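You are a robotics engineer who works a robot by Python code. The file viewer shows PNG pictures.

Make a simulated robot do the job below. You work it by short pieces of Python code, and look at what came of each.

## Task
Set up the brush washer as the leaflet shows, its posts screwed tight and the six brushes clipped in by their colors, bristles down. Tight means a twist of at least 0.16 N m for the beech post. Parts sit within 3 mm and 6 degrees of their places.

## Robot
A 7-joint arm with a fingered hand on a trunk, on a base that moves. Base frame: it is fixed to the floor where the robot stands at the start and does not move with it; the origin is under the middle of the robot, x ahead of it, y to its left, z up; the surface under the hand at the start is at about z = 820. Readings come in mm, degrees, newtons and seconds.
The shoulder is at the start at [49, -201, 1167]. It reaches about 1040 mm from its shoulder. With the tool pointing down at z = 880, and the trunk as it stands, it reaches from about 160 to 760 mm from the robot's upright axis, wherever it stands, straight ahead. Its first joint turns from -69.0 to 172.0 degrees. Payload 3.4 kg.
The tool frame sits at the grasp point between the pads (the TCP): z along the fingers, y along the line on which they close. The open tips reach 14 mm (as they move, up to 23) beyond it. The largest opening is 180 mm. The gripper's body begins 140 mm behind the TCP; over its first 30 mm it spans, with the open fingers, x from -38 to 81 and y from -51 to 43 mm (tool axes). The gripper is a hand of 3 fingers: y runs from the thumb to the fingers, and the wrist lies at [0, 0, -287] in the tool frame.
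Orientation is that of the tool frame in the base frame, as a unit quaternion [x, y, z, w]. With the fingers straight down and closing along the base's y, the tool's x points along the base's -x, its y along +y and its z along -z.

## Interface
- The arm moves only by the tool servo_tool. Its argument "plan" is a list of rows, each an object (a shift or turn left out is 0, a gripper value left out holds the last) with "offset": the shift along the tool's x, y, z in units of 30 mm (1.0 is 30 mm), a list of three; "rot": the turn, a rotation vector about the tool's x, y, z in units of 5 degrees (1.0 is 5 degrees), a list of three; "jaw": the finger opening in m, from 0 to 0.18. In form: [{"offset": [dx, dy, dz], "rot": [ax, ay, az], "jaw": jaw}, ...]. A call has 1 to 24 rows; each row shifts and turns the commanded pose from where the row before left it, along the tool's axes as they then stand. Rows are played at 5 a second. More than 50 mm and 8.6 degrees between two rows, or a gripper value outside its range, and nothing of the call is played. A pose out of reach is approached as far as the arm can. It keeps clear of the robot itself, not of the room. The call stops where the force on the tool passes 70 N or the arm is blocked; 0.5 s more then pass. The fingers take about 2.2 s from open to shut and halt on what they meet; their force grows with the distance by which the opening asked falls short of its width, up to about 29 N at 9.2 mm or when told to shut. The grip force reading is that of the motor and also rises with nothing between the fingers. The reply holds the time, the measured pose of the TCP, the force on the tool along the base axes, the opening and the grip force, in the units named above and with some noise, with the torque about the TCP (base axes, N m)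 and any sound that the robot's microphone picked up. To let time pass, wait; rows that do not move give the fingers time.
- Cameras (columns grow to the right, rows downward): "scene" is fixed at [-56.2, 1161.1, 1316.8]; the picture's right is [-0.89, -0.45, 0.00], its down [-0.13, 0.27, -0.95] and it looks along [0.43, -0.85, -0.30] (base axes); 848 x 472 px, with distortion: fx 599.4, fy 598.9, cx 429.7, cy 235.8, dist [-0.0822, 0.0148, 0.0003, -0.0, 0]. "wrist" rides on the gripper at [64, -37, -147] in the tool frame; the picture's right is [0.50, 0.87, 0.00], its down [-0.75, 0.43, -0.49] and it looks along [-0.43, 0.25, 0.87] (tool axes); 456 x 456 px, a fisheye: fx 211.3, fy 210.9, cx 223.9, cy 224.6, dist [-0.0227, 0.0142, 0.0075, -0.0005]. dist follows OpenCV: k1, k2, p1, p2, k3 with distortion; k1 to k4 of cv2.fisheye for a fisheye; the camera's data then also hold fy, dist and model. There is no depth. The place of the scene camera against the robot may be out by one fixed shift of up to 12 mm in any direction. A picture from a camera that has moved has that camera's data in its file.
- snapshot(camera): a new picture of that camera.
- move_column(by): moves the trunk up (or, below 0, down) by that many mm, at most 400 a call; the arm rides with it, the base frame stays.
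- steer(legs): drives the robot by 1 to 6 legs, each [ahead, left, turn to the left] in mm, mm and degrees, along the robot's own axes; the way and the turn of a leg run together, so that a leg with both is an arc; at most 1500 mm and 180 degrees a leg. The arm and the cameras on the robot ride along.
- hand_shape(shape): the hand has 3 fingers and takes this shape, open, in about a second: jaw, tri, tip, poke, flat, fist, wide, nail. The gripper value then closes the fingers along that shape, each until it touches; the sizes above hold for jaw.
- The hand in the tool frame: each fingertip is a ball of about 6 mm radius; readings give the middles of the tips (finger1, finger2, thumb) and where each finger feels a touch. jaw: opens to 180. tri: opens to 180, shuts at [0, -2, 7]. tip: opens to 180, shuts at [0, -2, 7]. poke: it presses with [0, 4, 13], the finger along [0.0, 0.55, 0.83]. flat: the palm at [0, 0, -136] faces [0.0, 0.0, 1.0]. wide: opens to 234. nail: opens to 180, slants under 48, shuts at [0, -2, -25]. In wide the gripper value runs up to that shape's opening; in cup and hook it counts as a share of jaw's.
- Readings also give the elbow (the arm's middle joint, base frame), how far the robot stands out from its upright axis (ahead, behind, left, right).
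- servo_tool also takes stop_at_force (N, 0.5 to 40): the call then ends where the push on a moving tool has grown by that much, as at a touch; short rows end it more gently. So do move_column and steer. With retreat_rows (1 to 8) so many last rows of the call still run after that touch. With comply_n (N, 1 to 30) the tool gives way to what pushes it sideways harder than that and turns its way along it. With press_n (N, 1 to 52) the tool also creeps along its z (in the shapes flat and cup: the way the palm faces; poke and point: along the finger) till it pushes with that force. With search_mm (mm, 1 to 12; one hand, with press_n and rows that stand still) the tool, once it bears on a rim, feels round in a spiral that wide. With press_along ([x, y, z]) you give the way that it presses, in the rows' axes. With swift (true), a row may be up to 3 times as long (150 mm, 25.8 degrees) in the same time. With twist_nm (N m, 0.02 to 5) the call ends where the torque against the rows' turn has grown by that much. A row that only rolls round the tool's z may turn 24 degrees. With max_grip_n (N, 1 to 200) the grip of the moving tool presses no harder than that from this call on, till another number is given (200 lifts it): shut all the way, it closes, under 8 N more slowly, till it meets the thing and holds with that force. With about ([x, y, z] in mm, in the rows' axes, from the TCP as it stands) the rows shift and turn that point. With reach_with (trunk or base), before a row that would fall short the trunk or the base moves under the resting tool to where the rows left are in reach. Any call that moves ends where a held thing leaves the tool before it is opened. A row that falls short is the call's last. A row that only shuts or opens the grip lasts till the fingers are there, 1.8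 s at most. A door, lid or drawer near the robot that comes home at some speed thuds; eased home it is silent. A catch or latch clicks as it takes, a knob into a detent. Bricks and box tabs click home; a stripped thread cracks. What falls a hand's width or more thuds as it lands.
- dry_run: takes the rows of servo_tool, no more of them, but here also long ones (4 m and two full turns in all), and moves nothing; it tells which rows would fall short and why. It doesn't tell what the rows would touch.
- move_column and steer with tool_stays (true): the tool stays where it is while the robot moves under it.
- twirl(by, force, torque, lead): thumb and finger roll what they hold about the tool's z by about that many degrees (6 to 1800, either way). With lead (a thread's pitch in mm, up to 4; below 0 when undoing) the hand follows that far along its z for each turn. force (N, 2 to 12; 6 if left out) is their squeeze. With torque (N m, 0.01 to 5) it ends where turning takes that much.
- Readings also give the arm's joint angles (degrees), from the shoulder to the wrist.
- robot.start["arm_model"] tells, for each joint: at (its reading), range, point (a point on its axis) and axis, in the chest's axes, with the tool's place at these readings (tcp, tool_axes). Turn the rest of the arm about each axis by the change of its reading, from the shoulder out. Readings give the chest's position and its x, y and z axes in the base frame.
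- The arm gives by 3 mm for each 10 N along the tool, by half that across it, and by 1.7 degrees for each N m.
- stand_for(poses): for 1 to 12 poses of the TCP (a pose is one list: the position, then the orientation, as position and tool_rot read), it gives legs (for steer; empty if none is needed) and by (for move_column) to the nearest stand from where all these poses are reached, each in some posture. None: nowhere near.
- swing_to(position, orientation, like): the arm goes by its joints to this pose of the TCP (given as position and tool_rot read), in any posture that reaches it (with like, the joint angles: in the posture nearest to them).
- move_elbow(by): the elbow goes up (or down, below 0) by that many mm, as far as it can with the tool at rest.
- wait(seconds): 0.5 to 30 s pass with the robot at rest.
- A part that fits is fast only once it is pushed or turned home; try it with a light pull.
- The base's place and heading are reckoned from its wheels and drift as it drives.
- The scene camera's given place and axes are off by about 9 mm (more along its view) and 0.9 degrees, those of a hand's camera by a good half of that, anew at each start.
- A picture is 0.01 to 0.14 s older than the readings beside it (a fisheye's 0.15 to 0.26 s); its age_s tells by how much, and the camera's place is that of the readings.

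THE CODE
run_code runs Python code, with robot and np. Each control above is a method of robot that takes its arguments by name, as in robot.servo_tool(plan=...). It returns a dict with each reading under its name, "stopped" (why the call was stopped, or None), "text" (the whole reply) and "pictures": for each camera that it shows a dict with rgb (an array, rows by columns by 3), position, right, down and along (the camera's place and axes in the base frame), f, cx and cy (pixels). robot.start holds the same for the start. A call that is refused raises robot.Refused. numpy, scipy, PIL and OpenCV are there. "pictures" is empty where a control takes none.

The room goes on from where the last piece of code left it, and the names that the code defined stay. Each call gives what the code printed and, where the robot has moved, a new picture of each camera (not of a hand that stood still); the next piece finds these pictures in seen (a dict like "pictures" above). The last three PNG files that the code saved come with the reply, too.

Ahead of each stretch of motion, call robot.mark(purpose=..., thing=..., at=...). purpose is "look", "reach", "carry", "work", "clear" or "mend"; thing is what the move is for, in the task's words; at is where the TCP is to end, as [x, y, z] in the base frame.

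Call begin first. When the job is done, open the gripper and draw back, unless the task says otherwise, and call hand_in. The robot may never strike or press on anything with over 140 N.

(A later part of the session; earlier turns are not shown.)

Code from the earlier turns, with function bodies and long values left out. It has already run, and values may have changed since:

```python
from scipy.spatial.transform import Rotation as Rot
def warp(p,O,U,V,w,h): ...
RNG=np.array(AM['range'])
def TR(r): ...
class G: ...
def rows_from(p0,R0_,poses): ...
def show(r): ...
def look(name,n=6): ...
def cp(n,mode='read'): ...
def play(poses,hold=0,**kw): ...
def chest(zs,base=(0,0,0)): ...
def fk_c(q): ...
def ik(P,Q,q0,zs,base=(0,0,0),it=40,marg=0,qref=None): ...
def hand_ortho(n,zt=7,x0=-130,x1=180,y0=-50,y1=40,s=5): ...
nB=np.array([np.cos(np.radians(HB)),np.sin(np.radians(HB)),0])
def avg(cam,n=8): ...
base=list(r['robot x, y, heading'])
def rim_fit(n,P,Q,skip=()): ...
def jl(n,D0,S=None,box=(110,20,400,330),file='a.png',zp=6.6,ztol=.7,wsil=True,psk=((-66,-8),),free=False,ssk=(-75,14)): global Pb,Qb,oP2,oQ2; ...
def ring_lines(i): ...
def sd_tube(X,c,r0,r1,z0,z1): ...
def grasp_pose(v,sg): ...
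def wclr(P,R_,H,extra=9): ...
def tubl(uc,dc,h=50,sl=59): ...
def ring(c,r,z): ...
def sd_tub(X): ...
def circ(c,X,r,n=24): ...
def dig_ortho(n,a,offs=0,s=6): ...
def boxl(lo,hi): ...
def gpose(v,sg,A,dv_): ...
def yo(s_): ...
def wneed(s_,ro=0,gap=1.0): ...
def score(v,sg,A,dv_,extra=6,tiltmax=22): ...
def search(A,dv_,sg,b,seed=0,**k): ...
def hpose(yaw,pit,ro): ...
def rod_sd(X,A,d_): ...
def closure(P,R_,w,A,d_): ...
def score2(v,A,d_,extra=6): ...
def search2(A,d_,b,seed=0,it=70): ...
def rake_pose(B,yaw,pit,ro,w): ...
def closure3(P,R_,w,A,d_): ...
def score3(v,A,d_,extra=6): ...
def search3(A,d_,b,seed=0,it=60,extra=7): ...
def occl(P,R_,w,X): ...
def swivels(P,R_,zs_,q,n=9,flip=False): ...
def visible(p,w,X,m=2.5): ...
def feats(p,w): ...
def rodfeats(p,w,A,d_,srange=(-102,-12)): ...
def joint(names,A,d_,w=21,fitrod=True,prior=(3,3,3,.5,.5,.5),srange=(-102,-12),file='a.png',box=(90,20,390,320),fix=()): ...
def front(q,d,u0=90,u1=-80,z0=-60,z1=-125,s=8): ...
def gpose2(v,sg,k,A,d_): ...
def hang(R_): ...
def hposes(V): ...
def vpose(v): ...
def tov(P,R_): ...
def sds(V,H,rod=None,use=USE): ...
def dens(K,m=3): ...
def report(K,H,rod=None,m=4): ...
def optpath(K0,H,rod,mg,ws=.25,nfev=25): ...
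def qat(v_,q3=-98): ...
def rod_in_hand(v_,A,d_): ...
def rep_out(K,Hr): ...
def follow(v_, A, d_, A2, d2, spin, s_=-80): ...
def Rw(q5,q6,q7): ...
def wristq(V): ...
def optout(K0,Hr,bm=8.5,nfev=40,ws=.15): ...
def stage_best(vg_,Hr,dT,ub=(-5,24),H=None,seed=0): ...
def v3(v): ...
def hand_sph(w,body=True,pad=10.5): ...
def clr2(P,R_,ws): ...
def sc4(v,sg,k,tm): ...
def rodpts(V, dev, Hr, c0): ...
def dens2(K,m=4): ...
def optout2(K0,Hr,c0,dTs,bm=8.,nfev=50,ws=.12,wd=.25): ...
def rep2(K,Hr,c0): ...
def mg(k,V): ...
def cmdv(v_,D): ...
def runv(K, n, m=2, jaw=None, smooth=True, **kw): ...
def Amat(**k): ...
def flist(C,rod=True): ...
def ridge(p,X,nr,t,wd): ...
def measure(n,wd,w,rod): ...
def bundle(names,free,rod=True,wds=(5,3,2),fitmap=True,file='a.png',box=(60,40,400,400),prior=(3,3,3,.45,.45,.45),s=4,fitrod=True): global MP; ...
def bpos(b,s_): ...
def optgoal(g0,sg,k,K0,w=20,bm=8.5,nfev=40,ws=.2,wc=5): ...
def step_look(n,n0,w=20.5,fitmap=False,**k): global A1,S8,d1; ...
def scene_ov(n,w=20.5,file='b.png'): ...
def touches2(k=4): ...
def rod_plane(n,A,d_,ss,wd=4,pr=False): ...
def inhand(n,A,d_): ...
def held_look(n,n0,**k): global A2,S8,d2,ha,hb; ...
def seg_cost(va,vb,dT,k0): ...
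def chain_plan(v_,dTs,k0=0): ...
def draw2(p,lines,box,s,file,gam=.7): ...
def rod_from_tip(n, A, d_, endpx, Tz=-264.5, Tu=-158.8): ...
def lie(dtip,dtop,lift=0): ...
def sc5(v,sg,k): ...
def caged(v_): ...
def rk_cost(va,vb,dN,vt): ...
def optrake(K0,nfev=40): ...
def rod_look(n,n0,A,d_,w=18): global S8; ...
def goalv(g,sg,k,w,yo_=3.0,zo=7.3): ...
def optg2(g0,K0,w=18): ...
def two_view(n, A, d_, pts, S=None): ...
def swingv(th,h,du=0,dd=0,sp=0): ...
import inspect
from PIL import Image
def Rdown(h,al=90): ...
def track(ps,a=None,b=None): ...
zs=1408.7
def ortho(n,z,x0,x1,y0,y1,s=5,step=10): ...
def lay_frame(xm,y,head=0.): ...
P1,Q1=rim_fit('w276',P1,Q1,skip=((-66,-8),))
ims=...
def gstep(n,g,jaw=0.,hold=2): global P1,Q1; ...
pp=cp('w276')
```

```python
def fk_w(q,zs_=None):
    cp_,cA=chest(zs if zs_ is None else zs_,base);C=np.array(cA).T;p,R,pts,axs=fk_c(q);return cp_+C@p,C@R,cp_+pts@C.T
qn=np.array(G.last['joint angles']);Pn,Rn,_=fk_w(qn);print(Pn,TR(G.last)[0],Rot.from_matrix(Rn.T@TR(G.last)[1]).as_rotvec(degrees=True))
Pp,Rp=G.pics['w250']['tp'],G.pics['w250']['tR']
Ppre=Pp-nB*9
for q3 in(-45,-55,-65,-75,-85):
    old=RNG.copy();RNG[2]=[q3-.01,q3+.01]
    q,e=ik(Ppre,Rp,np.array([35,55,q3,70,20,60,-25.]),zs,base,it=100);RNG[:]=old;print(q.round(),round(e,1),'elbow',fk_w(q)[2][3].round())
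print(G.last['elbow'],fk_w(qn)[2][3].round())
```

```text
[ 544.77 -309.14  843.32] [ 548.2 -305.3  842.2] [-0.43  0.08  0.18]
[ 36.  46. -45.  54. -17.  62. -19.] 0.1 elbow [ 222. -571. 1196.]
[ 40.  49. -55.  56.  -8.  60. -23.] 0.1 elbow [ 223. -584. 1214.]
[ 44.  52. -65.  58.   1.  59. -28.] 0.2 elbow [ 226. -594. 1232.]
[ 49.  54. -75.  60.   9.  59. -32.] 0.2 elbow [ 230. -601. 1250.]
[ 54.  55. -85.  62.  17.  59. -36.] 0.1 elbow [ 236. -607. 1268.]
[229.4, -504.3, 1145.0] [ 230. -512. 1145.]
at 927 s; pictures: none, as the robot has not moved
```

```python
from scipy.interpolate import CubicSpline
from scipy.optimize import least_squares
t0,R0c=G.cmd
old=RNG.copy();RNG[2]=[-58.01,-57.99];qe,_=ik(Ppre,Rp,np.array([40,49,-58,56,-5,60,-23.]),zs,base,it=100);RNG[:]=old
qs_,_=ik(t0+[0,0,14],R0c,qn,zs,base,it=50)
KP=np.array([t0+[0,0,14],[552,-312,935],[590,-338,1045],[655,-368,1118],Ppre]);KT=np.array([0,.22,.52,.8,1])
sp=CubicSpline(KT,KP,bc_type='natural')
N=23;u_=np.ones(N);u_[:2]=[.4,.8];u_[-3:]=[.8,.55,.3];u_=np.cumsum(u_)/u_.sum()
ps=[];q=qs_.copy();QS=[]
for t in u_:
    g=np.interp(t,[0,.06,.9,1],[0,.02,.95,1]);qq=qs_+(qe-qs_)*g
    def f(x): z=qq.copy();z[[0,1,3]]=x;return fk_w(z)[0]-sp(t)
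    s=least_squares(f,q[[0,1,3]]);q=qq.copy();q[[0,1,3]]=s.x;QS.append(q);P,R_,_=fk_w(q);ps.append((sp(t),R_,None))
ps[-1]=(Ppre,Rp,None)
a_=np.array([-68.2,-1,7.]);b_=np.array([1,-.02,0])
prev=(t0+[0,0,14],R0c)
for (P,R_,_),q in zip(ps,QS):
    T=P+R_@(a_+b_*214);E=P+R_@a_
    print(P.round(),'z',R_[:,2].round(2),'tip',T.round(),'q',q.round().astype(int).tolist(),'step',round(np.linalg.norm(P-prev[0])),round(np.degrees(Rot.from_matrix(prev[1].T@R_).magnitude()),1),{k:round(v) for k,v in sorted(clr2(P+[6,8,0],R_,(10,)).items(),key=lambda t:t[1])[:1]});prev=(P,R_)
print(robot.dry_run(plan=rows_from(t0,R0c,[(t0+[0,0,14],R0c,None)]+ps))['text'][:600])
```

```text
[ 549. -304.  862.] z [ 0.06  0.01 -1.  ] tip [ 404. -313.  846.] q [33, 37, -54, 102, 45, -90, -42] step 7 1.8 {'tub': 83}
[ 548. -305.  876.] z [ 0.11  0.03 -0.99] tip [ 405. -318.  852.] q [33, 39, -54, 106, 45, -88, -42] step 14 3.4 {'tub': 89}
[ 549. -307.  893.] z [ 0.23  0.08 -0.97] tip [ 409. -323.  852.] q [30, 45, -54, 113, 42, -81, -41] step 17 7.9 {'tub': 96}
[ 549. -309.  911.] z [ 0.33  0.14 -0.93] tip [ 416. -326.  853.] q [28, 50, -55, 118, 39, -73, -40] step 17 7.1 {'tub': 101}
[ 551. -311.  928.] z [ 0.41  0.2  -0.89] tip [ 424. -329.  858.] q [26, 55, -55, 121, 37, -64, -39] step 18 6.4 {'tub': 106}
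[ 554. -314.  946.] z [ 0.48  0.25 -0.84] tip [ 435. -332.  864.] q [24, 60, -55, 124, 34, -56, -38] step 18 5.9 {'tub': 113}
[ 558. -317.  964.] z [ 0.54  0.3  -0.79] tip [ 447. -335.  871.] q [23, 63, -55, 125, 31, -48, -37] step 19 5.6 {'tub': 122}
[ 563. -321.  982.] z [ 0.59  0.35 -0.73] tip [ 460. -338.  880.] q [22, 67, -55, 125, 29, -40, -36] step 19 5.4 {'tub': 128}
[ 570. -325. 1000.] z [ 0.63  0.39 -0.67] tip [ 475. -342.  890.] q [21, 70, -56, 125, 26, -32, -35] step 19 5.2 {'tub': 135}
[ 577. -330. 1017.] z [ 0.66  0.44 -0.61] tip [ 491. -346.  900.] q [20, 72, -56, 123, 23, -24, -34] step 19 5.1 {'yellow': 139}
[ 585. -335. 1034.] z [ 0.68  0.49 -0.54] tip [ 508. -351.  911.] q [20, 74, -56, 121, 21, -16, -34] step 19 5.1 {'yellow': 132}
[ 593. -340. 1051.] z [ 0.69  0.54 -0.48] tip [ 526. -355.  922.] q [20, 75, -56, 118, 18, -8, -33] step 19 5.1 {'yellow': 127}
[ 602. -346. 1066.] z [ 0.7   0.58 -0.42] tip [ 545. -360.  933.] q [21, 76, -56, 114, 15, 0, -32] step 19 5.1 {'white': 118}
[ 612. -351. 1081.] z [ 0.69  0.63 -0.35] tip [ 564. -364.  943.] q [22, 75, -57, 110, 12, 8, -31] step 18 5.1 {'white': 108}
[ 623. -357. 1094.] z [ 0.68  0.68 -0.28] tip [ 585. -367.  953.] q [24, 74, -57, 105, 10, 16, -30] step 18 5.1 {'white': 98}
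[ 635. -362. 1105.] z [ 0.66  0.72 -0.22] tip [ 606. -369.  962.] q [25, 71, -57, 99, 7, 24, -29] step 17 5.0 {'white': 87}
[ 648. -366. 1114.] z [ 0.63  0.76 -0.16] tip [ 628. -370.  970.] q [28, 68, -57, 92, 4, 32, -28] step 17 4.9 {'white': 76}
[ 663. -370. 1122.] z [ 0.6  0.8 -0.1] tip [ 650. -370.  976.] q [31, 65, -57, 84, 2, 40, -27] step 16 4.7 {'white': 65}
[ 678. -372. 1127.] z [ 0.56  0.83 -0.05] tip [ 673. -369.  981.] q [34, 60, -58, 75, -1, 48, -26] step 17 4.3 {'white': 53}
[ 695. -375. 1131.] z [ 0.53  0.85 -0.02] tip [ 694. -369.  985.] q [37, 56, -58, 67, -3, 54, -25] step 17 2.9 {'white': 44}
[ 708. -376. 1133.] z [0.53 0.85 0.  ] tip [ 710. -368.  987.] q [39, 53, -58, 63, -4, 57, -25] step 14 1.2 {'white': 39}
[ 717. -377. 1135.] z [0.52 0.85 0.01] tip [ 720. -368.  989.] q [40, 51, -58, 59, -5, 59, -25] step 10 0.7 {'white': 33}
[ 723. -377. 1135.] z [0.52 0.85 0.02] tip [ 726. -368.  990.] q [41, 50, -58, 57, -5, 60, -25] step 5 0.4 {'white': 30}
every row is in reach
fingertips at the last pose, as now bent (base frame): [[716.0, -365.0, 1121.0], [717.0, -366.0, 1154.0], [742.0, -380.0, 1136.0]]
at 927 s; pictures: scene, wrist
```

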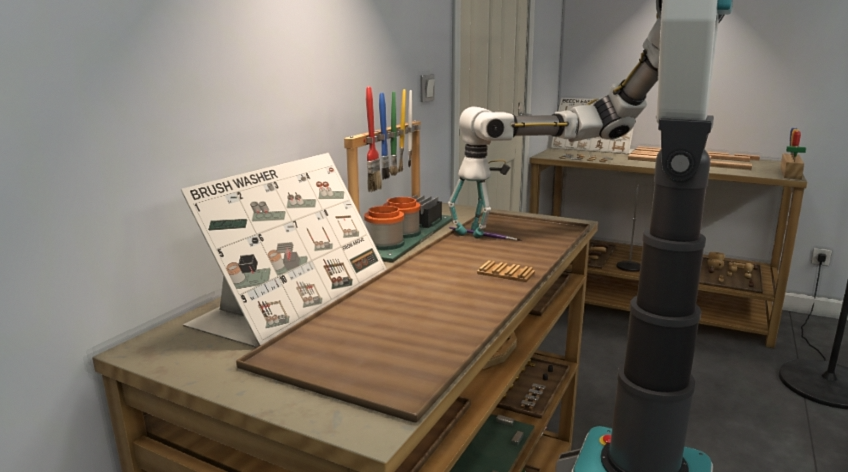

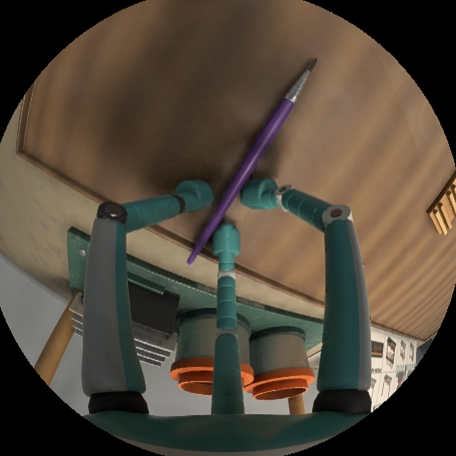

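```python
CARRY=ps
robot.mark(purpose='reach',thing='purple brush',at=G.cmd[0].round().tolist())
r=play([(G.cmd[0],G.cmd[1],0.)],hold=2,max_grip_n=5)
tc=G.last.get('touch');ok=tc is not None and all(t is not None for t in tc) and 5<G.last['opening']<9
print(ok)
if ok:
    robot.mark(purpose='carry',thing='purple brush',at=Ppre.round().tolist())
    r=play([(t0+[0,0,z],R0c,0.) for z in(3,8,14)],max_grip_n=11)
look('w280',16);G.D['w280']=np.zeros(6);p=cp('w280')
Pq,Qq=p['P']+p['R']@np.array([38.8,-3,7]),p['R'].copy()
Pq,Qq=rim_fit('w280',Pq,Qq,skip=((-66,-8),));print((p['R'].T@(Pq-p['P'])).round(2),(p['R'].T@Qq[:,0]).round(3))
Image.fromarray(hand_ortho('w280',7,-90,160,-40,30,5)).save('a.png')
```

```text
t 928.3 p [ 548.2 -305.3  842.2] z [ 0.03  0.   -1.  ] y [-0.01  1.    0.  ] F [-0.9, -0.5, -0.1] T [-0.01, 0.03, -0.02] open 8.3 gf 4.7 stop None
   q [32.9, 35.7, -54.7, 98.9, 44.9, -89.8, -42.9] tips [[5.0, 4.5, 5.7], [-4.6, 4.4, 6.5], [-0.3, -9.5, 6.8]] {'mean force': [0.21, 0.06, 0.19], 'touch': [[3.7, 3.5, 6.3], [-3.0, 2.5, 5.8], [-0.2, -6.6, 7.0]]}
   err [-0.4 -1.5  0.6] [0.1  0.05 0.09]
True
t 929.4 p [ 549.  -304.   856.3] z [ 0.04  0.   -1.  ] y [-0.01  1.    0.  ] F [0.2, -0.2, 0.6] T [0.02, 0.02, -0.02] open 8.3 gf 11.1 stop None
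   q [33.5, 36.2, -54.2, 100.5, 45.7, -91.2, -42.4] tips [[5.0, 3.8, 4.8], [-4.5, 4.4, 5.7], [0.7, -8.9, 5.8]] {'touch': [None, [-1.8, 4.1, 5.9], [0.8, -5.0, 5.3]]}
   err [ 0.4 -0.2  0.7] [ 0.22 -0.18  0.09]
w280 [ 548.4 -303.6  856.8]
w280 middle [ 509.3 -305.5  847.9] angles [-1.2  0. ] pinch (np.float64(-39.8), array([0., 0., 7.])) res 0.09 10 top [-108.7]
[39.8  -0.82  7.  ] [ 1.   -0.02  0.  ]
at 929 s; pictures: scene, wrist, a.png
```

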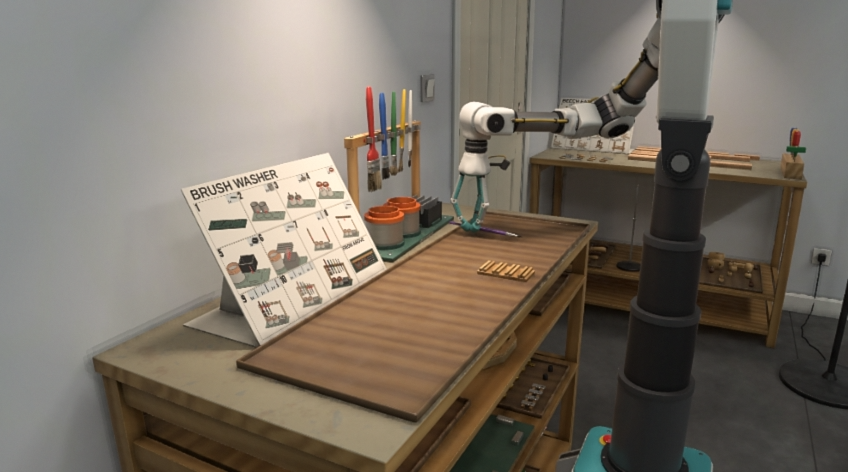

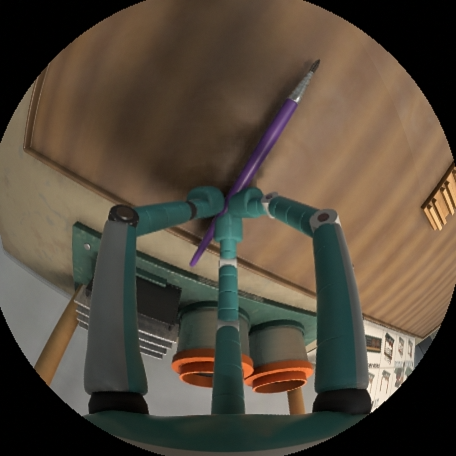

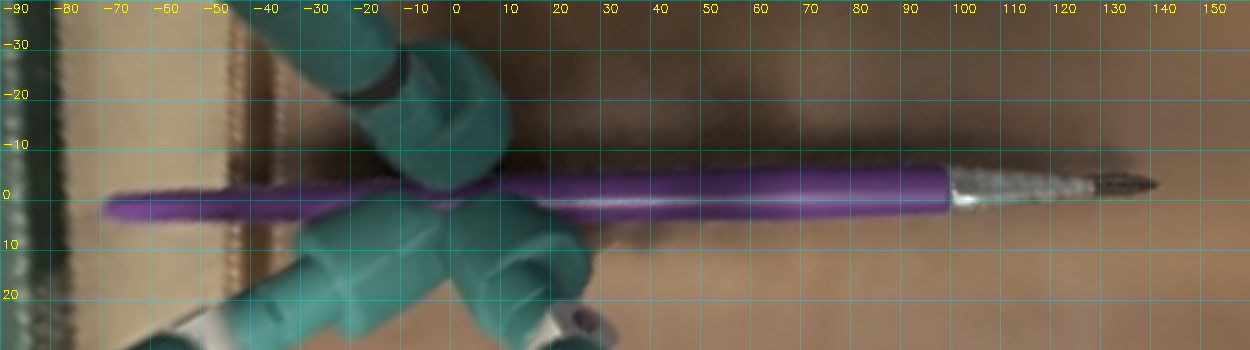

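```python
def cz(n,box=(180,165,290,275),s=6):
    a=G.pics[n]['rgb'][box[1]:box[3],box[0]:box[2]].astype(float);a=(np.clip(a/255*1.25,0,1)**.7*255).astype(np.uint8)
    return np.array(Image.fromarray(a).resize((a.shape[1]*s,a.shape[0]*s),Image.BICUBIC))
Image.fromarray(np.r_[np.concatenate([cz('w247'),cz('w251')],1),np.concatenate([cz('w276'),cz('w280')],1)]).save('a.png')
for n in('w247','w251','w276','w280'):
    p=cp(n);Pq,Qq=rim_fit(n,p['P']+p['R']@np.array([38.8,-3,7]),p['R'].copy(),skip=((-66,-8),) if n!='w251' else((-66,16),))
S8=avg('scene',16)
Image.fromarray(np.clip(S8[200:250,440:530],0,255).astype(np.uint8)).resize((900,500),Image.BICUBIC).save('b.png')
```

```text
w247 middle [ 507.3 -315.3  849.1] angles [-1.96  0.  ] pinch (np.float64(-38.5), array([ 0. , -2.9,  7. ])) res 0.08 10 top [-108.8]
w251 middle [ 758.2 -363.2 1097.3] angles [-1.95  0.  ] pinch (np.float64(-38.3), array([ 0. , -2.3,  7. ])) res 0.08 8 top [-106.6]
w276 middle [ 510.  -308.1  834.2] angles [-0.38  0.  ] pinch (np.float64(-38.1), array([ 0. , -2.6,  7. ])) res 0.08 10 top [-107.5]
w280 middle [ 509.3 -305.5  847.9] angles [-1.2  0. ] pinch (np.float64(-39.8), array([0., 0., 7.])) res 0.09 10 top [-108.7]
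Traceback (most recent call last):
  File "code558", line 8, in <module>
    Image.fromarray(np.clip(S8[200:250,440:530],0,255).astype(np.uint8)).resize((900,500),Image.BICUBIC).save('b.png')
                            ~~^^^^^^^^^^^^^^^^^
KeyError: (slice(200, 250, None), slice(440, 530, None))
at 929 s; pictures: a.png
```

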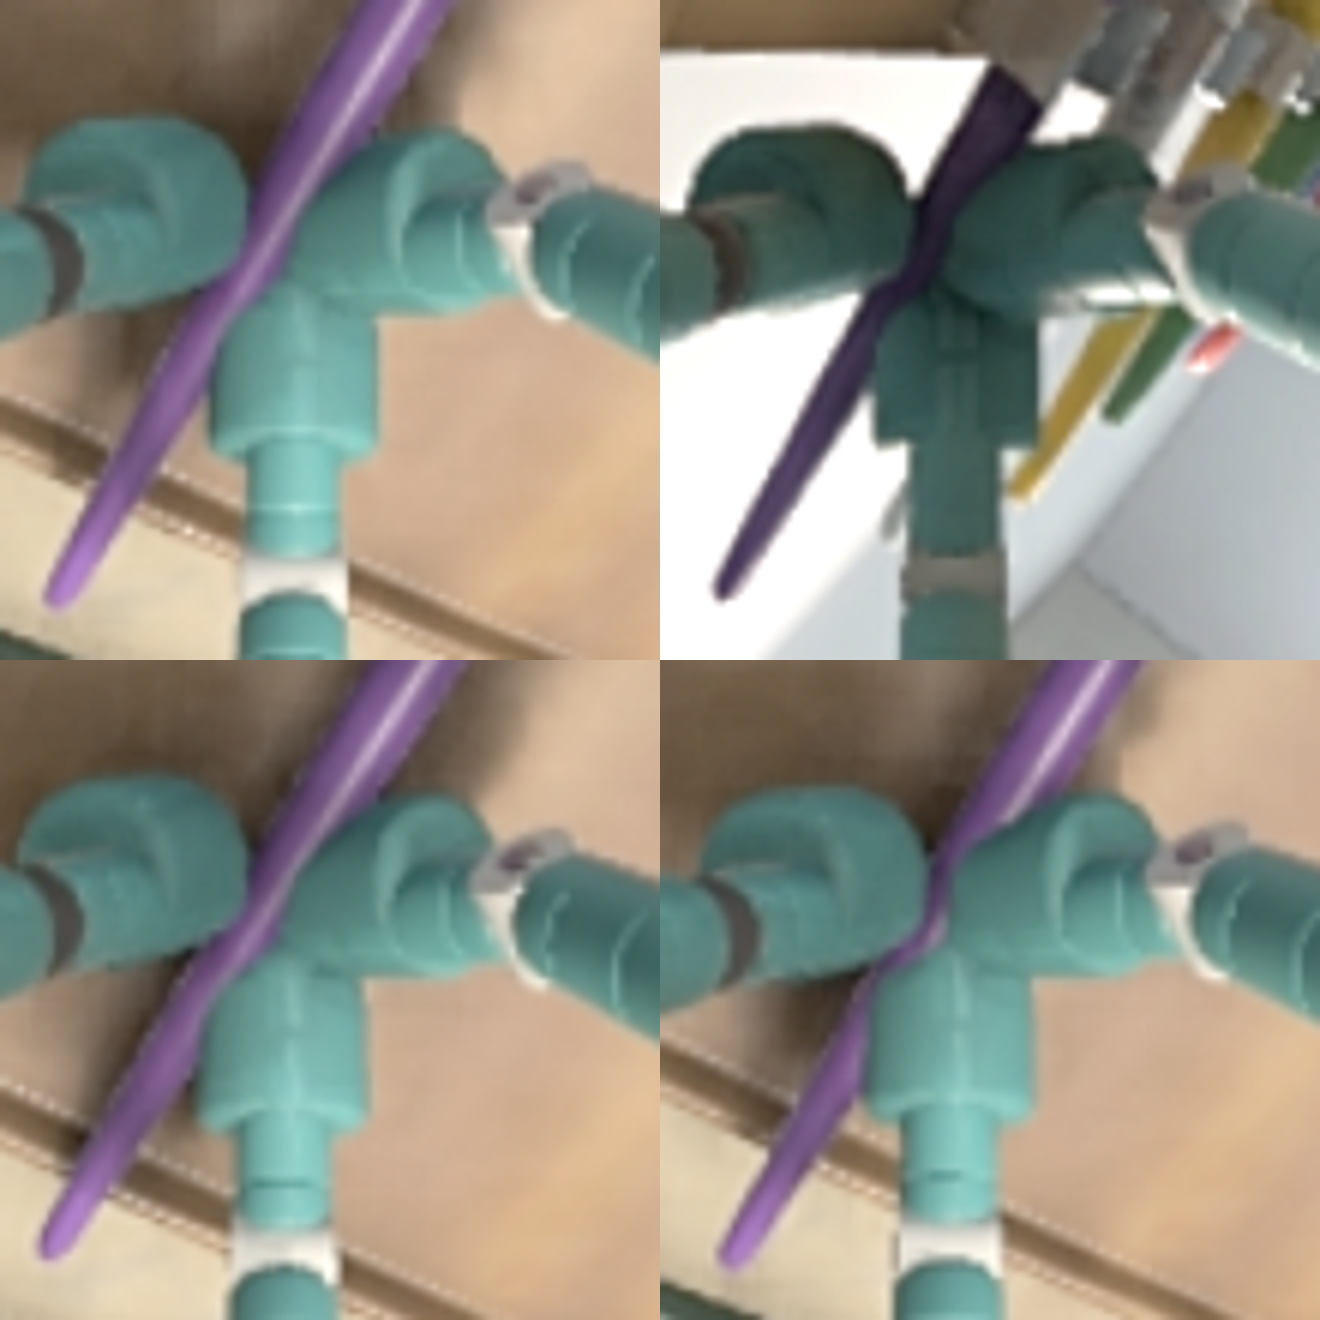

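```python
def prof(n,ang=None):
    p=cp(n);import io,contextlib
    with contextlib.redirect_stdout(io.StringIO()):
        Pq,Qq=rim_fit(n,p['P']+p['R']@np.array([38.8,-2,7]),p['R'].copy(),skip=((-66,-8),))
    a=p['R'].T@(Pq-p['P']);d=p['R'].T@Qq[:,0];O=a-d*a[0]/d[0]
    y=np.cross([0,0,1.],d);s=5
    im=warp(p,p['P']+p['R']@(O+d*-85-y*8),p['R']@d/s,p['R']@y/s,250*s,16*s).astype(float)
    return im,O,d
ims=[];PR={}
for n in('w279','w278','w276','w280','w247','w246'):
    im,O,d=prof(n);ims.append(np.clip(im*1.3,0,255).astype(np.uint8));PR[n]=(im,O,d)
    c=im[34:46].mean(0);x=np.arange(len(c))/5-85;g=c.sum(1);pu=(c[:,2]-c[:,1])/g
    def cross(v,a,b,ia,ib):
        lo=v[(x>ia[0])&(x<ia[1])].mean();hi=v[(x>ib[0])&(x<ib[1])].mean();k=(x>a)&(x<b);f=(v[k]-lo)/(hi-lo);return a+np.clip(1-f,0,1).sum()/5
    e0=cross(pu,-76,-64,(-80,-75),(-64,-60));e1=cross(pu,94,104,(88,93),(104,108))
    c2=im[37:43].mean(0).sum(1);e2=cross(c2,124,132,(119,123),(132,136));e3=cross(c2,137,147,(132,136),(147,151))
    print(n,O.round(2),np.round([e0,e1,e2,e3],2))
Image.fromarray(np.concatenate(ims,0)).save('a.png')
```

```text
w279 [ 0.   -2.93  7.  ] [-67.54  98.51 127.46 140.48]
w278 [ 0.   -1.99  7.  ] [-68.99  98.39 127.68 140.22]
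w276 [ 0.   -2.62  7.  ] [-69.03  98.26 127.46 140.32]
w280 [0.   0.03 7.  ] [-69.32  99.93 128.86 141.37]
w247 [ 0.   -2.89  7.  ] [-70.02  98.55 127.69 140.34]
w246 [ 0.   -3.08  7.  ] [-69.06  98.42 127.84 140.27]
at 929 s; pictures: a.png
```

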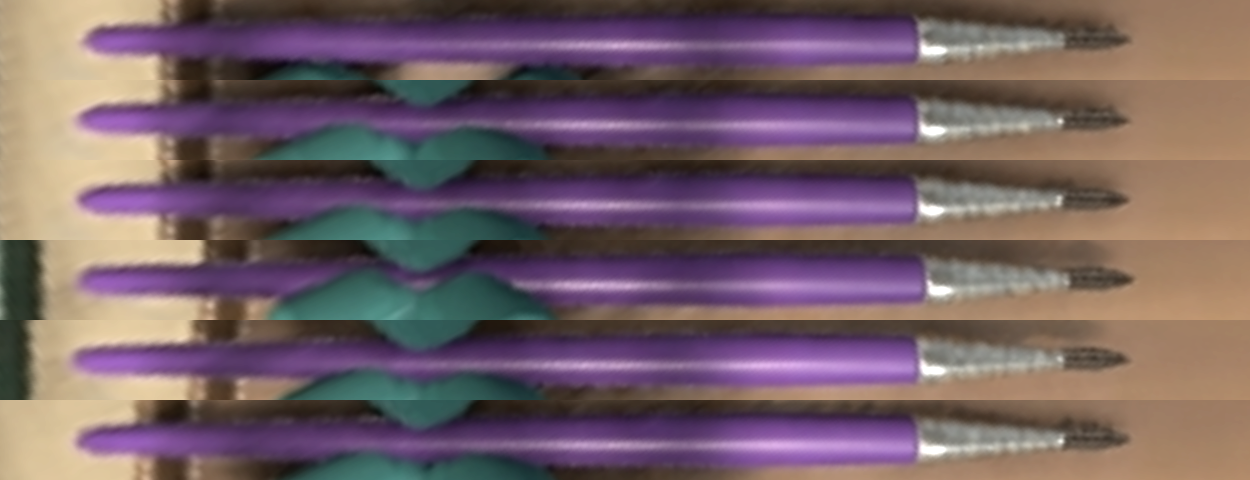

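```python
def gl(n,g,jaw=0.,hold=2,ref=()):
    kw={} if g is None else dict(max_grip_n=g)
    r=play([(G.cmd[0],G.cmd[1],jaw)],hold=hold,**kw)
    look(n,16);G.D[n]=np.zeros(6);return strips(list(ref)+[n])
def strips(ns):
    ims=[]
    for n in ns:
        im,O,d=prof(n);ims.append(np.clip(im*1.3,0,255).astype(np.uint8))
        c=im[34:46].mean(0);x=np.arange(len(c))/5-85;pu=(c[:,2]-c[:,1])/c.sum(1)
        def cross(v,a,b,ia,ib):
            lo=v[(x>ia[0])&(x<ia[1])].mean();hi=v[(x>ib[0])&(x<ib[1])].mean();k=(x>a)&(x<b);f=(v[k]-lo)/(hi-lo);return a+np.clip(1-f,0,1).sum()/5
        c2=im[37:43].mean(0).sum(1)
        e=np.array([cross(pu,-76,-64,(-80,-75),(-64,-60)),cross(pu,94,104,(88,93),(104,108)),cross(c2,124,132,(119,123),(132,136)),cross(c2,137,147,(132,136),(147,151))])-[-67.54,98.51,127.46,140.48]
        s=np.linalg.lstsq(np.array([[1,.864,-59.6],[1,-.22,-21.6],[1,-.41,-52],[1,-.5,-72]]),e,rcond=None)[0]
        print(n,'y',O[1].round(2),'yaw',np.degrees(d[1]).round(2),'x',(38.8+s[0]).round(1),'z',(8.6+s[1]).round(1),'tilt',(.54+np.degrees(s[2])).round(1))
    Image.fromarray(np.concatenate(ims,0)).save('a.png')
robot.mark(purpose='mend',thing='purple brush',at=G.cmd[0].round().tolist())
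gl('w281',2,ref=('w247','w280'))
```

```text
t 930.5 p [ 549.1 -304.2  856.5] z [ 0.04  0.   -1.  ] y [-0.01  1.    0.  ] F [-0.4, -0.3, 0.4] T [0.02, 0.01, 0.02] open 9.1 gf 1.7 stop None
   q [33.5, 36.2, -54.2, 100.5, 45.7, -91.3, -42.4] tips [[6.2, 5.1, 5.8], [-4.8, 4.6, 5.6], [-0.1, -10.2, 6.8]] {'mean force': [-0.14, -0.15, -0.24], 'touch': [[3.4, 3.6, 6.3], [-2.9, 3.6, 5.8], [0.5, -5.1, 6.0]]}
   err [ 0.5 -0.4  0.9] [ 0.1  -0.18  0.09]
w281 [ 548.5 -303.9  856.9]
w247 y -2.89 yaw -1.96 x 38.8 z 6.7 tilt 1.3
w280 y 0.03 yaw -1.21 x 40.3 z 6.4 tilt 1.8
w281 y -0.65 yaw -1.81 x 40.0 z 6.9 tilt 3.8
at 931 s; pictures: scene, wrist, a.png
```

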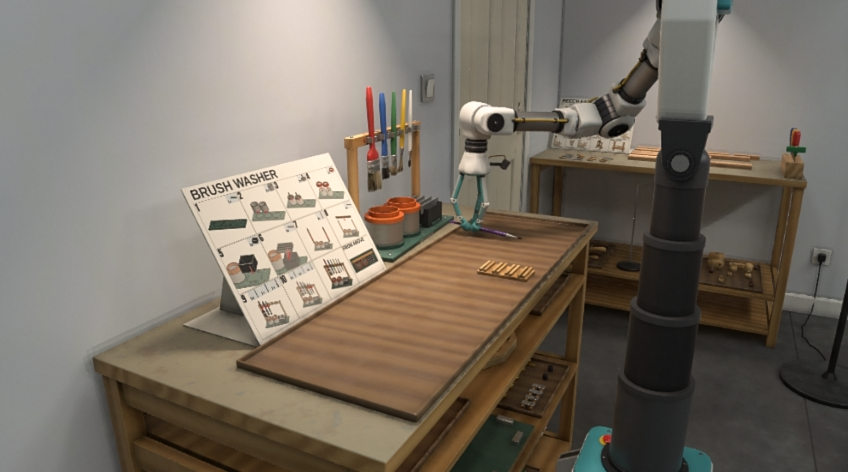

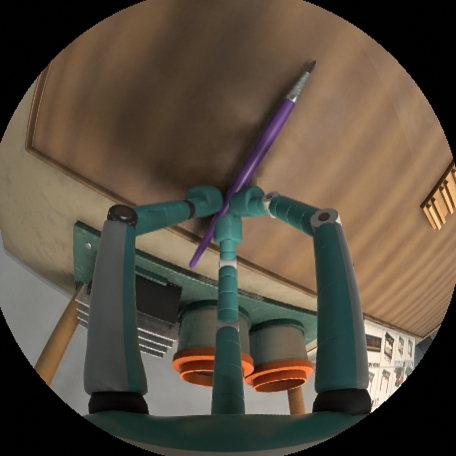

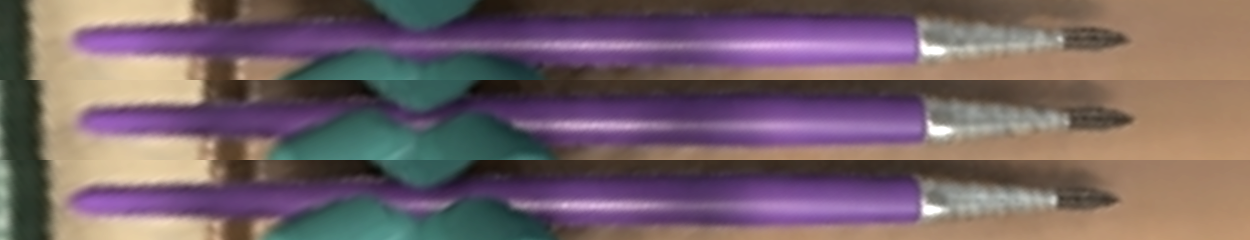

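```python
t1=G.cmd[0].copy();tg=t1.copy();tg[2]=841.6;tg[1]-=.8
robot.mark(purpose='mend',thing='purple brush',at=tg.round().tolist())
r=play([(t1+(tg-t1)*f,G.cmd[1],None) for f in(.3,.6,.85,1)],hold=1,max_grip_n=1)
r=play([(G.cmd[0],G.cmd[1],.024)],hold=2)
look('w282',16);G.D['w282']=np.zeros(6);strips(['w279','w282'])
print(G.last['position'])
```

```text
t 932.1 p [ 549.5 -304.   842.5] z [ 0.04  0.   -1.  ] y [-0.01  1.    0.  ] F [0.9, 0.4, -0.5] T [0.03, 0.01, 0.03] open 8.8 gf 0.4 stop None
   q [33.0, 35.7, -54.8, 98.7, 44.9, -89.6, -43.0] tips [[8.2, 4.6, 6.6], [-5.9, 4.6, 6.9], [0.3, -10.9, 7.0]] {'touch': [[7.6, 3.0, 7.4], [-6.0, 2.9, 7.4], [0.2, -6.0, 6.9]]}
   err [0.9 0.6 0.9] [ 0.22 -0.18  0.09]
t 933.4 p [ 549.4 -304.2  842.5] z [ 0.04  0.   -1.  ] y [-0.01  1.    0.  ] F [-0.8, 0.0, -0.7] T [0.02, 0.03, -0.03] open 23.0 gf 0.0 stop None
   q [33.0, 35.7, -54.7, 98.7, 44.9, -89.6, -43.0] tips [[15.7, 8.9, 6.7], [-16.5, 8.5, 7.4], [-0.2, -18.1, 6.9]] {'mean force': [-0.01, -0.16, -0.15]}
   err [0.8 0.4 0.9] [ 0.1  -0.18  0.09]
w282 [ 549.4 -305.1  843. ]
w279 y -2.93 yaw -0.96 x 38.8 z 8.6 tilt 0.5
w282 y -1.18 yaw 0.13 x 40.2 z 7.6 tilt 0.4
[549.4, -304.2, 842.5]
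at 933 s; pictures: scene, wrist, a.png
```

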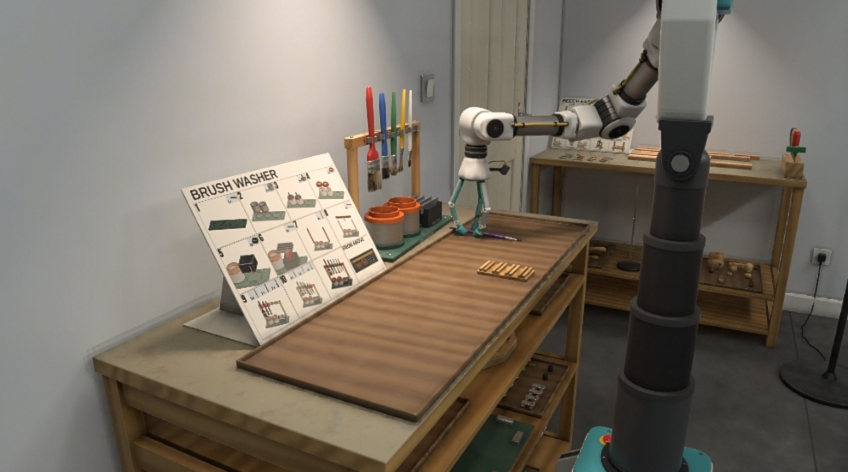

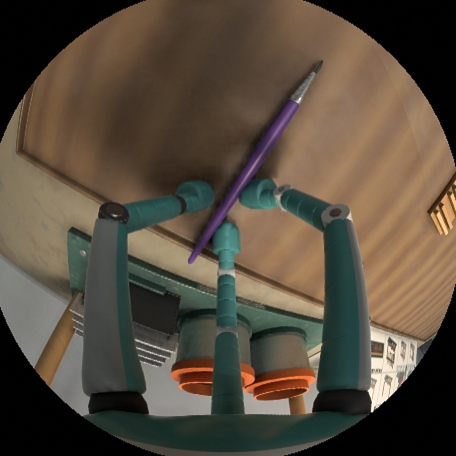

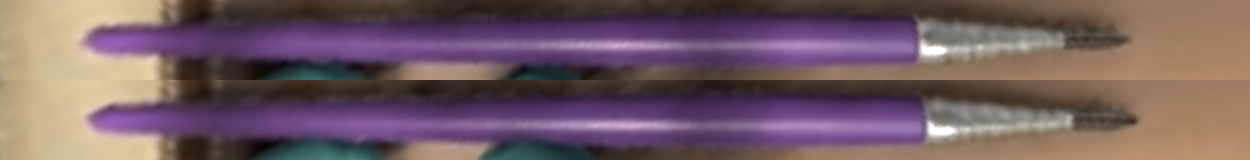

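```python
t1=G.cmd[0].copy();tg=t1+np.array([-1.6,1.6,-1.2])
robot.mark(purpose='reach',thing='purple brush',at=tg.round().tolist())
r=play([(tg,G.cmd[1],None)],hold=2)
look('w283',16);G.D['w283']=np.zeros(6)
zz=TR(r)[0][2]
if 840.8<zz<841.9:
    gl('w284',5,ref=('w246','w276','w283'))
else: strips(['w283'])
```

```text
t 934.1 p [ 547.7 -304.2  841.1] z [ 0.04  0.   -1.  ] y [-0.01  1.    0.  ] F [-0.5, 0.1, 0.4] T [-0.04, -0.01, 0.01] open 23.0 gf 0.0 stop None
   q [32.8, 35.6, -54.8, 98.9, 44.8, -89.7, -42.8] tips [[15.7, 8.9, 6.7], [-16.5, 8.5, 7.4], [-0.2, -18.1, 6.9]] {'mean force': [-0.3, 0.18, -0.33]}
   err [ 0.7 -1.2  0.7] [ 0.1  -0.18  0.09]
w283 [ 547.4 -303.1  842.5]
t 935.7 p [ 547.8 -304.1  841.1] z [ 0.04  0.   -1.  ] y [-0.01  1.    0.  ] F [0.1, 0.4, -0.1] T [-0.03, 0.02, -0.03] open 7.7 gf 5.0 stop None
   q [32.8, 35.6, -54.8, 98.9, 44.8, -89.7, -42.8] tips [[4.7, 4.2, 6.9], [-6.7, 3.2, 6.0], [0.1, -13.0, 7.3]] {'mean force': [-0.08, 0.16, 0.01], 'touch': [[1.7, 1.0, 6.9], [-4.3, 1.6, 7.2], [-0.3, -7.9, 6.5]]}
   err [ 0.8 -1.1  0.7] [ 0.1  -0.18  0.09]
w284 [ 547.4 -303.   842.5]
w246 y -3.08 yaw 0.28 x 38.7 z 7.4 tilt 1.0
w276 y -2.62 yaw -0.37 x 38.4 z 7.5 tilt 0.7
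w283 y -1.91 yaw 0.11 x 39.3 z 7.6 tilt 0.3
w284 y -3.69 yaw -0.22 x 38.5 z 6.9 tilt 0.5
at 936 s; pictures: scene, wrist, a.png
```

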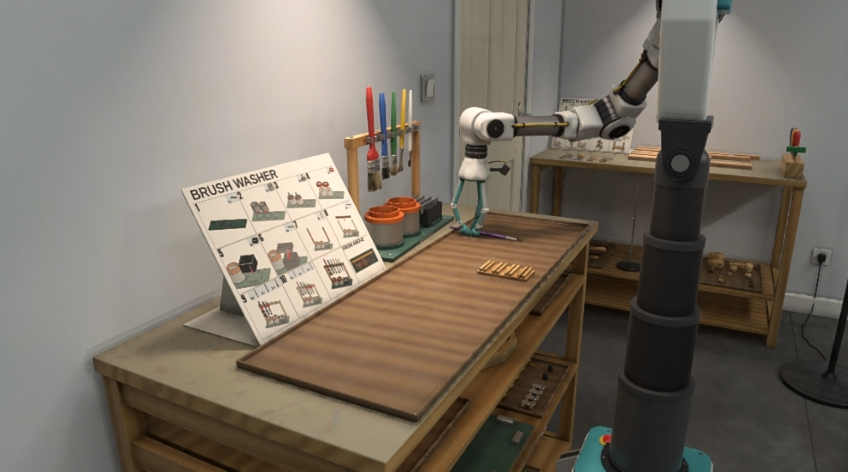

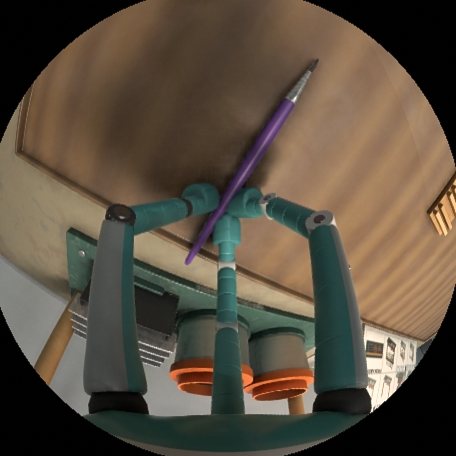

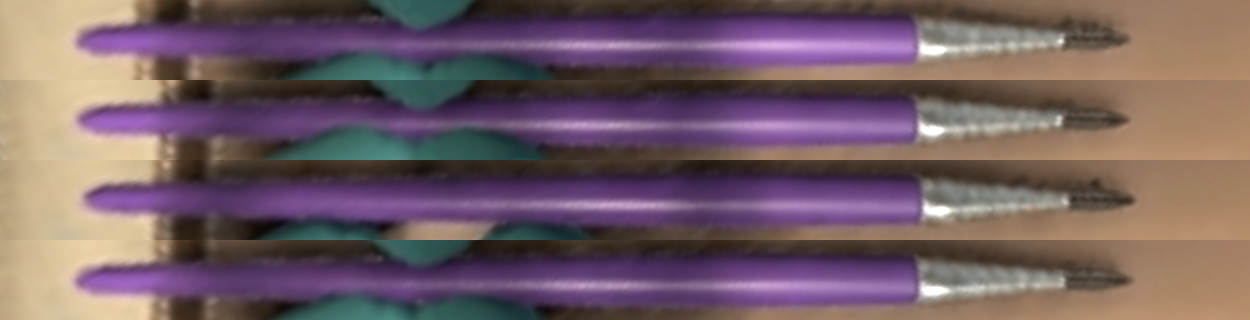

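```python
t1=G.cmd[0].copy()
robot.mark(purpose='carry',thing='purple brush',at=Ppre.round().tolist())
r=play([(t1+(t0+[0,0,14]-t1)*f,R0c,0.) for f in(.2,.55,1)],max_grip_n=11)
look('w285',16);G.D['w285']=np.zeros(6);strips(['w247','w284','w285'])
```

```text
t 936.8 p [ 548.4 -303.1  856.2] z [ 0.04  0.   -1.  ] y [-0.01  1.    0.  ] F [0.4, 1.0, -0.2] T [0.01, 0.01, 0.01] open 7.7 gf 10.4 stop None
   q [33.5, 36.1, -54.2, 100.5, 45.6, -91.3, -42.3] tips [[3.1, 3.5, 7.0], [-5.2, 4.6, 5.3], [0.6, -11.0, 7.1]] {'touch': [[2.0, 2.1, 7.5], [-3.4, 2.4, 6.4], [0.2, -7.8, 6.9]]}
   err [-0.2  0.7  0.6] [ 0.22 -0.18  0.09]
w285 [ 547.5 -301.8  855.3]
w247 y -2.89 yaw -1.96 x 38.8 z 6.7 tilt 1.3
w284 y -3.69 yaw -0.22 x 38.5 z 6.9 tilt 0.5
w285 y -3.21 yaw 1.21 x 38.5 z 6.2 tilt 1.4
at 937 s; pictures: scene, wrist, a.png
```

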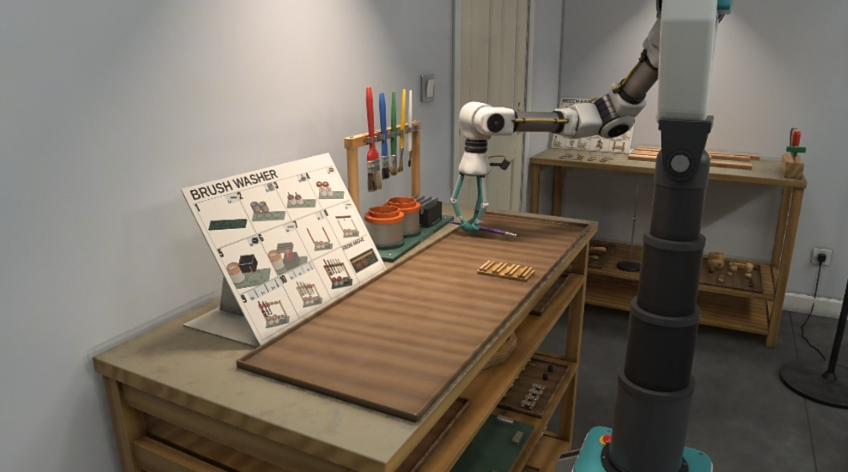

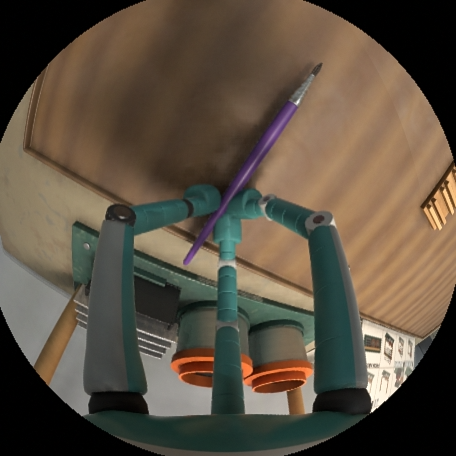

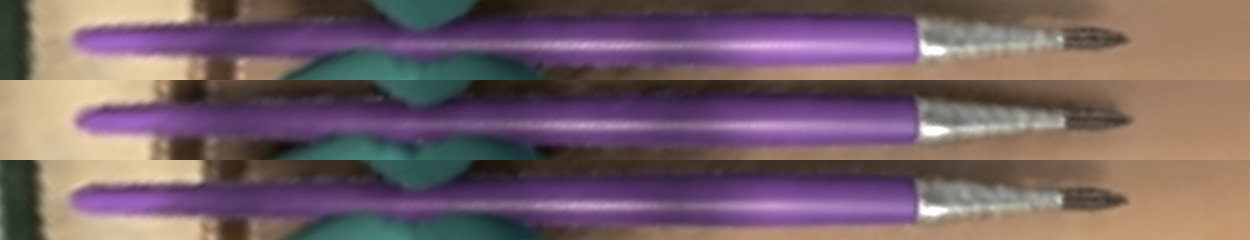

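```python
gl('w286',17,hold=3,ref=('w247','w285'))
```

```text
t 937.7 p [ 548.5 -303.   856.3] z [ 0.04  0.   -1.  ] y [-0.01  1.    0.  ] F [0.0, 0.5, -0.7] T [0.0, 0.01, 0.0] open 8.3 gf 17.1 stop None
   q [33.5, 36.0, -54.2, 100.5, 45.6, -91.3, -42.3] tips [[2.9, 4.2, 6.0], [-5.2, 4.6, 5.3], [0.1, -11.1, 7.0]] {'mean force': [-0.09, 0.08, 0.09], 'touch': [[1.0, 2.3, 5.6], [-3.3, 2.2, 6.0], [-0.1, -8.0, 6.1]]}
   err [-0.1  0.8  0.7] [ 0.22 -0.18  0.09]
w286 [ 547.6 -301.7  855.4]
w247 y -2.89 yaw -1.96 x 38.8 z 6.7 tilt 1.3
w285 y -3.21 yaw 1.21 x 38.5 z 6.2 tilt 1.4
w286 y -3.11 yaw 0.92 x 38.7 z 5.6 tilt 3.2
at 938 s; pictures: scene, wrist, a.png
```

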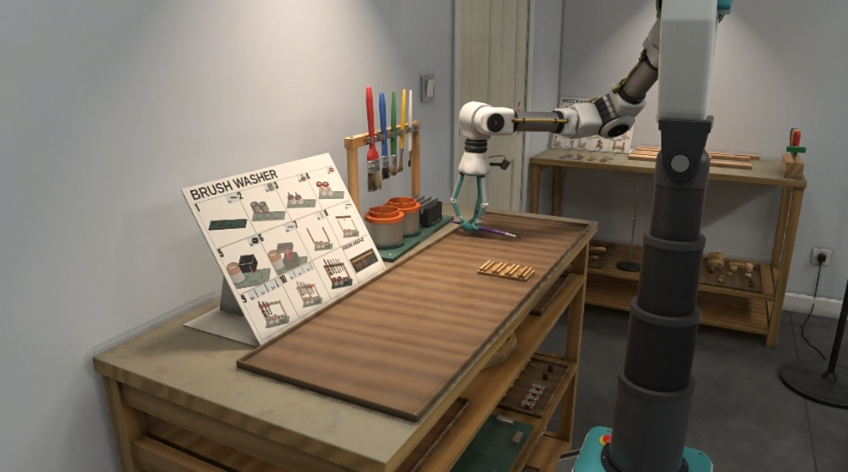

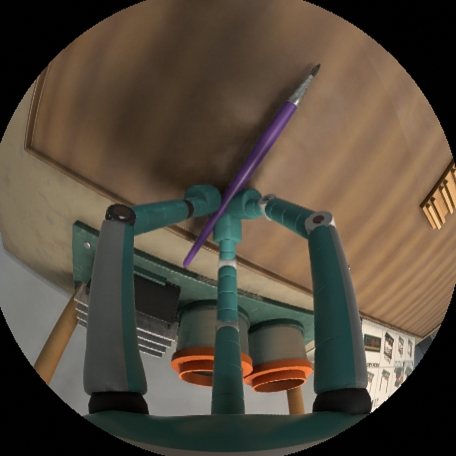

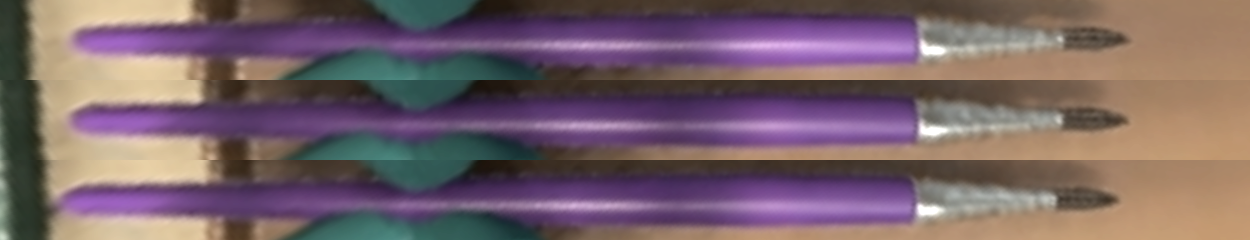

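```python
r=robot.wait(seconds=2);show(r)
look('w287',16);G.D['w287']=np.zeros(6);strips(['w286','w287'])
```

```text
t 939.7 p [ 548.5 -303.   856.3] z [ 0.04  0.   -1.  ] y [-0.01  1.    0.  ] F [-0.1, 0.5, 0.1] T [-0.01, 0.0, 0.03] open 8.3 gf 17.3 stop None
   q [33.5, 36.1, -54.2, 100.5, 45.6, -91.3, -42.3] tips [[2.9, 4.2, 6.0], [-4.7, 4.3, 5.1], [0.1, -11.1, 7.0]] {'mean force': [-0.04, -0.16, 0.0], 'touch': [[2.3, 1.8, 5.6], [-3.3, 1.8, 6.3], [0.4, -7.5, 5.6]]}
w287 [ 547.5 -301.8  855.4]
w286 y -3.11 yaw 0.92 x 38.7 z 5.6 tilt 3.2
w287 y -3.22 yaw 0.42 x 38.8 z 5.7 tilt 3.3
at 940 s; pictures: scene, wrist, a.png
```

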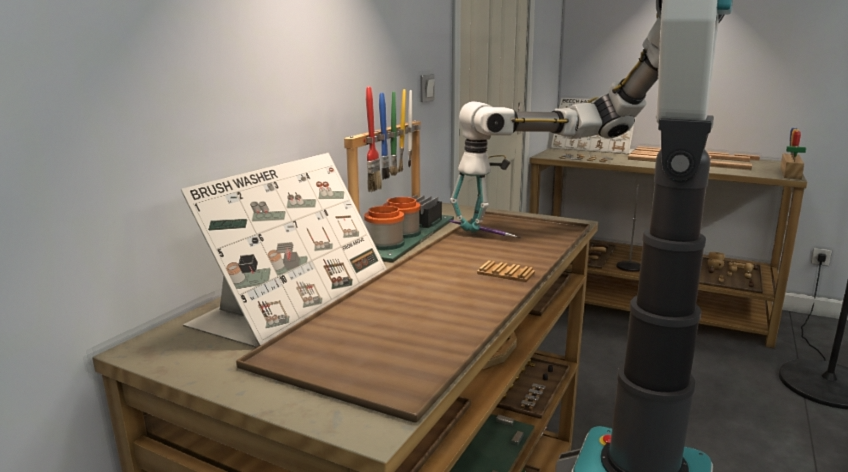

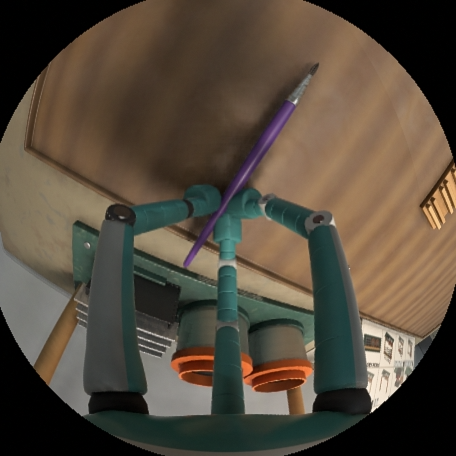

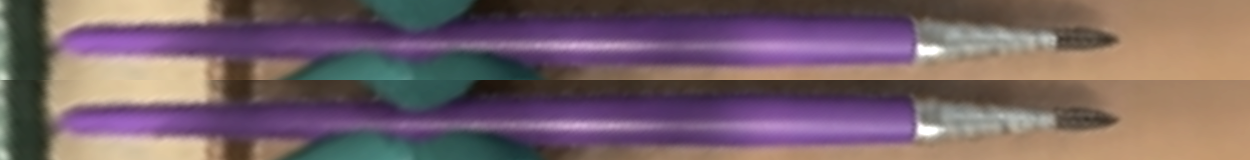

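```python
def frame_x(x):
    x=np.array(x,float);x/=np.linalg.norm(x);y=np.cross([0,0,1.],x);y/=np.linalg.norm(y);return np.stack([x,y,np.cross(x,y)],1)
Qo=frame_x([1,-.034,.022]);Qn=frame_x([1,.007,.057]);Po=np.array([0,-2.9,6.7])+Qo[:,0]*38.8;Pn_=np.array([0,-3.2,5.7])+Qn[:,0]*38.8
Rn_=Rp@Qo@Qn.T;Pnew=Ppre+Rp@Po-Rn_@Pn_
w=Rot.from_matrix(Rn_@Rp.T).as_rotvec();dP=Pnew-Ppre;print(np.degrees(w),dP)
ps=[]
for i,(P,R_,_) in enumerate(CARRY):
    f=np.clip((i-12)/9,0,1);ps.append((P+dP*f,Rot.from_rotvec(w*f).as_matrix()@R_,None))
txt=robot.dry_run(plan=rows_from(*G.cmd,ps))['text'];print(txt[:100])
oQ2=frame_x([1,.007,.04]);oP2=np.array([0,-3.2,5.9])+oQ2[:,0]*38.8
if 'every row is in reach' in txt:
    robot.mark(purpose='carry',thing='purple brush',at=Pnew.round().tolist())
    r=play(ps,hold=1)
    look('w288',24);S8=avg('scene',16)
    print(jl('w288',G.D['w250'].copy(),None,zp=5.9))
```

```text
[-2.93 -0.96  0.02] [0.26 1.01 0.1 ]
every row is in reach
fingertips at the last pose, as now bent (base frame): [[722.0, -368.0, 1133.0
t 946.2 p [ 720.2 -375.  1135.8] z [ 0.52  0.86 -0.02] y [-0.86  0.52  0.  ] F [0.2, 0.0, -1.0] T [0.04, 0.0, -0.03] open 7.8 gf 17.3 stop None
   q [64.7, 58.1, -101.9, 67.3, 26.4, 56.7, -43.5] tips [[3.2, 2.8, 6.8], [-3.6, 3.3, 4.5], [0.1, -11.9, 6.6]] {'touch': [[2.1, 0.4, 6.0], None, [-0.2, -9.2, 7.4]]}
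   err [-2.6  1.2  0.3] [-0.14 -0.02  0.29]
w288 [ 721.4 -375.4 1134.8]
w288 D [ 6.98  6.82  0.02 -0.11 -0.19  0.79] pinch s,y,z [37.8 -4.   6.2] in-hand deg [-0.6  1.7] post r 12.8 {'post': (16, 0.02), 'beam': (6, 0.38), 'etop': (4, 0.45), 'end': (4, 0.09), 'yellow': (8, 0.13), 'yfer': (3, 0.07), 'purple': (27, 0.33), 'pfer': (3, 0.29), 'pfe2': (3, 0.09), 'ptop': (1, 0.23)}
   du,d,dz [ 1.96 43.99 -1.34] tip out/left deg [-0.8  0.2] yaw 55.6
None
at 946 s; pictures: scene, wrist, a.png
```

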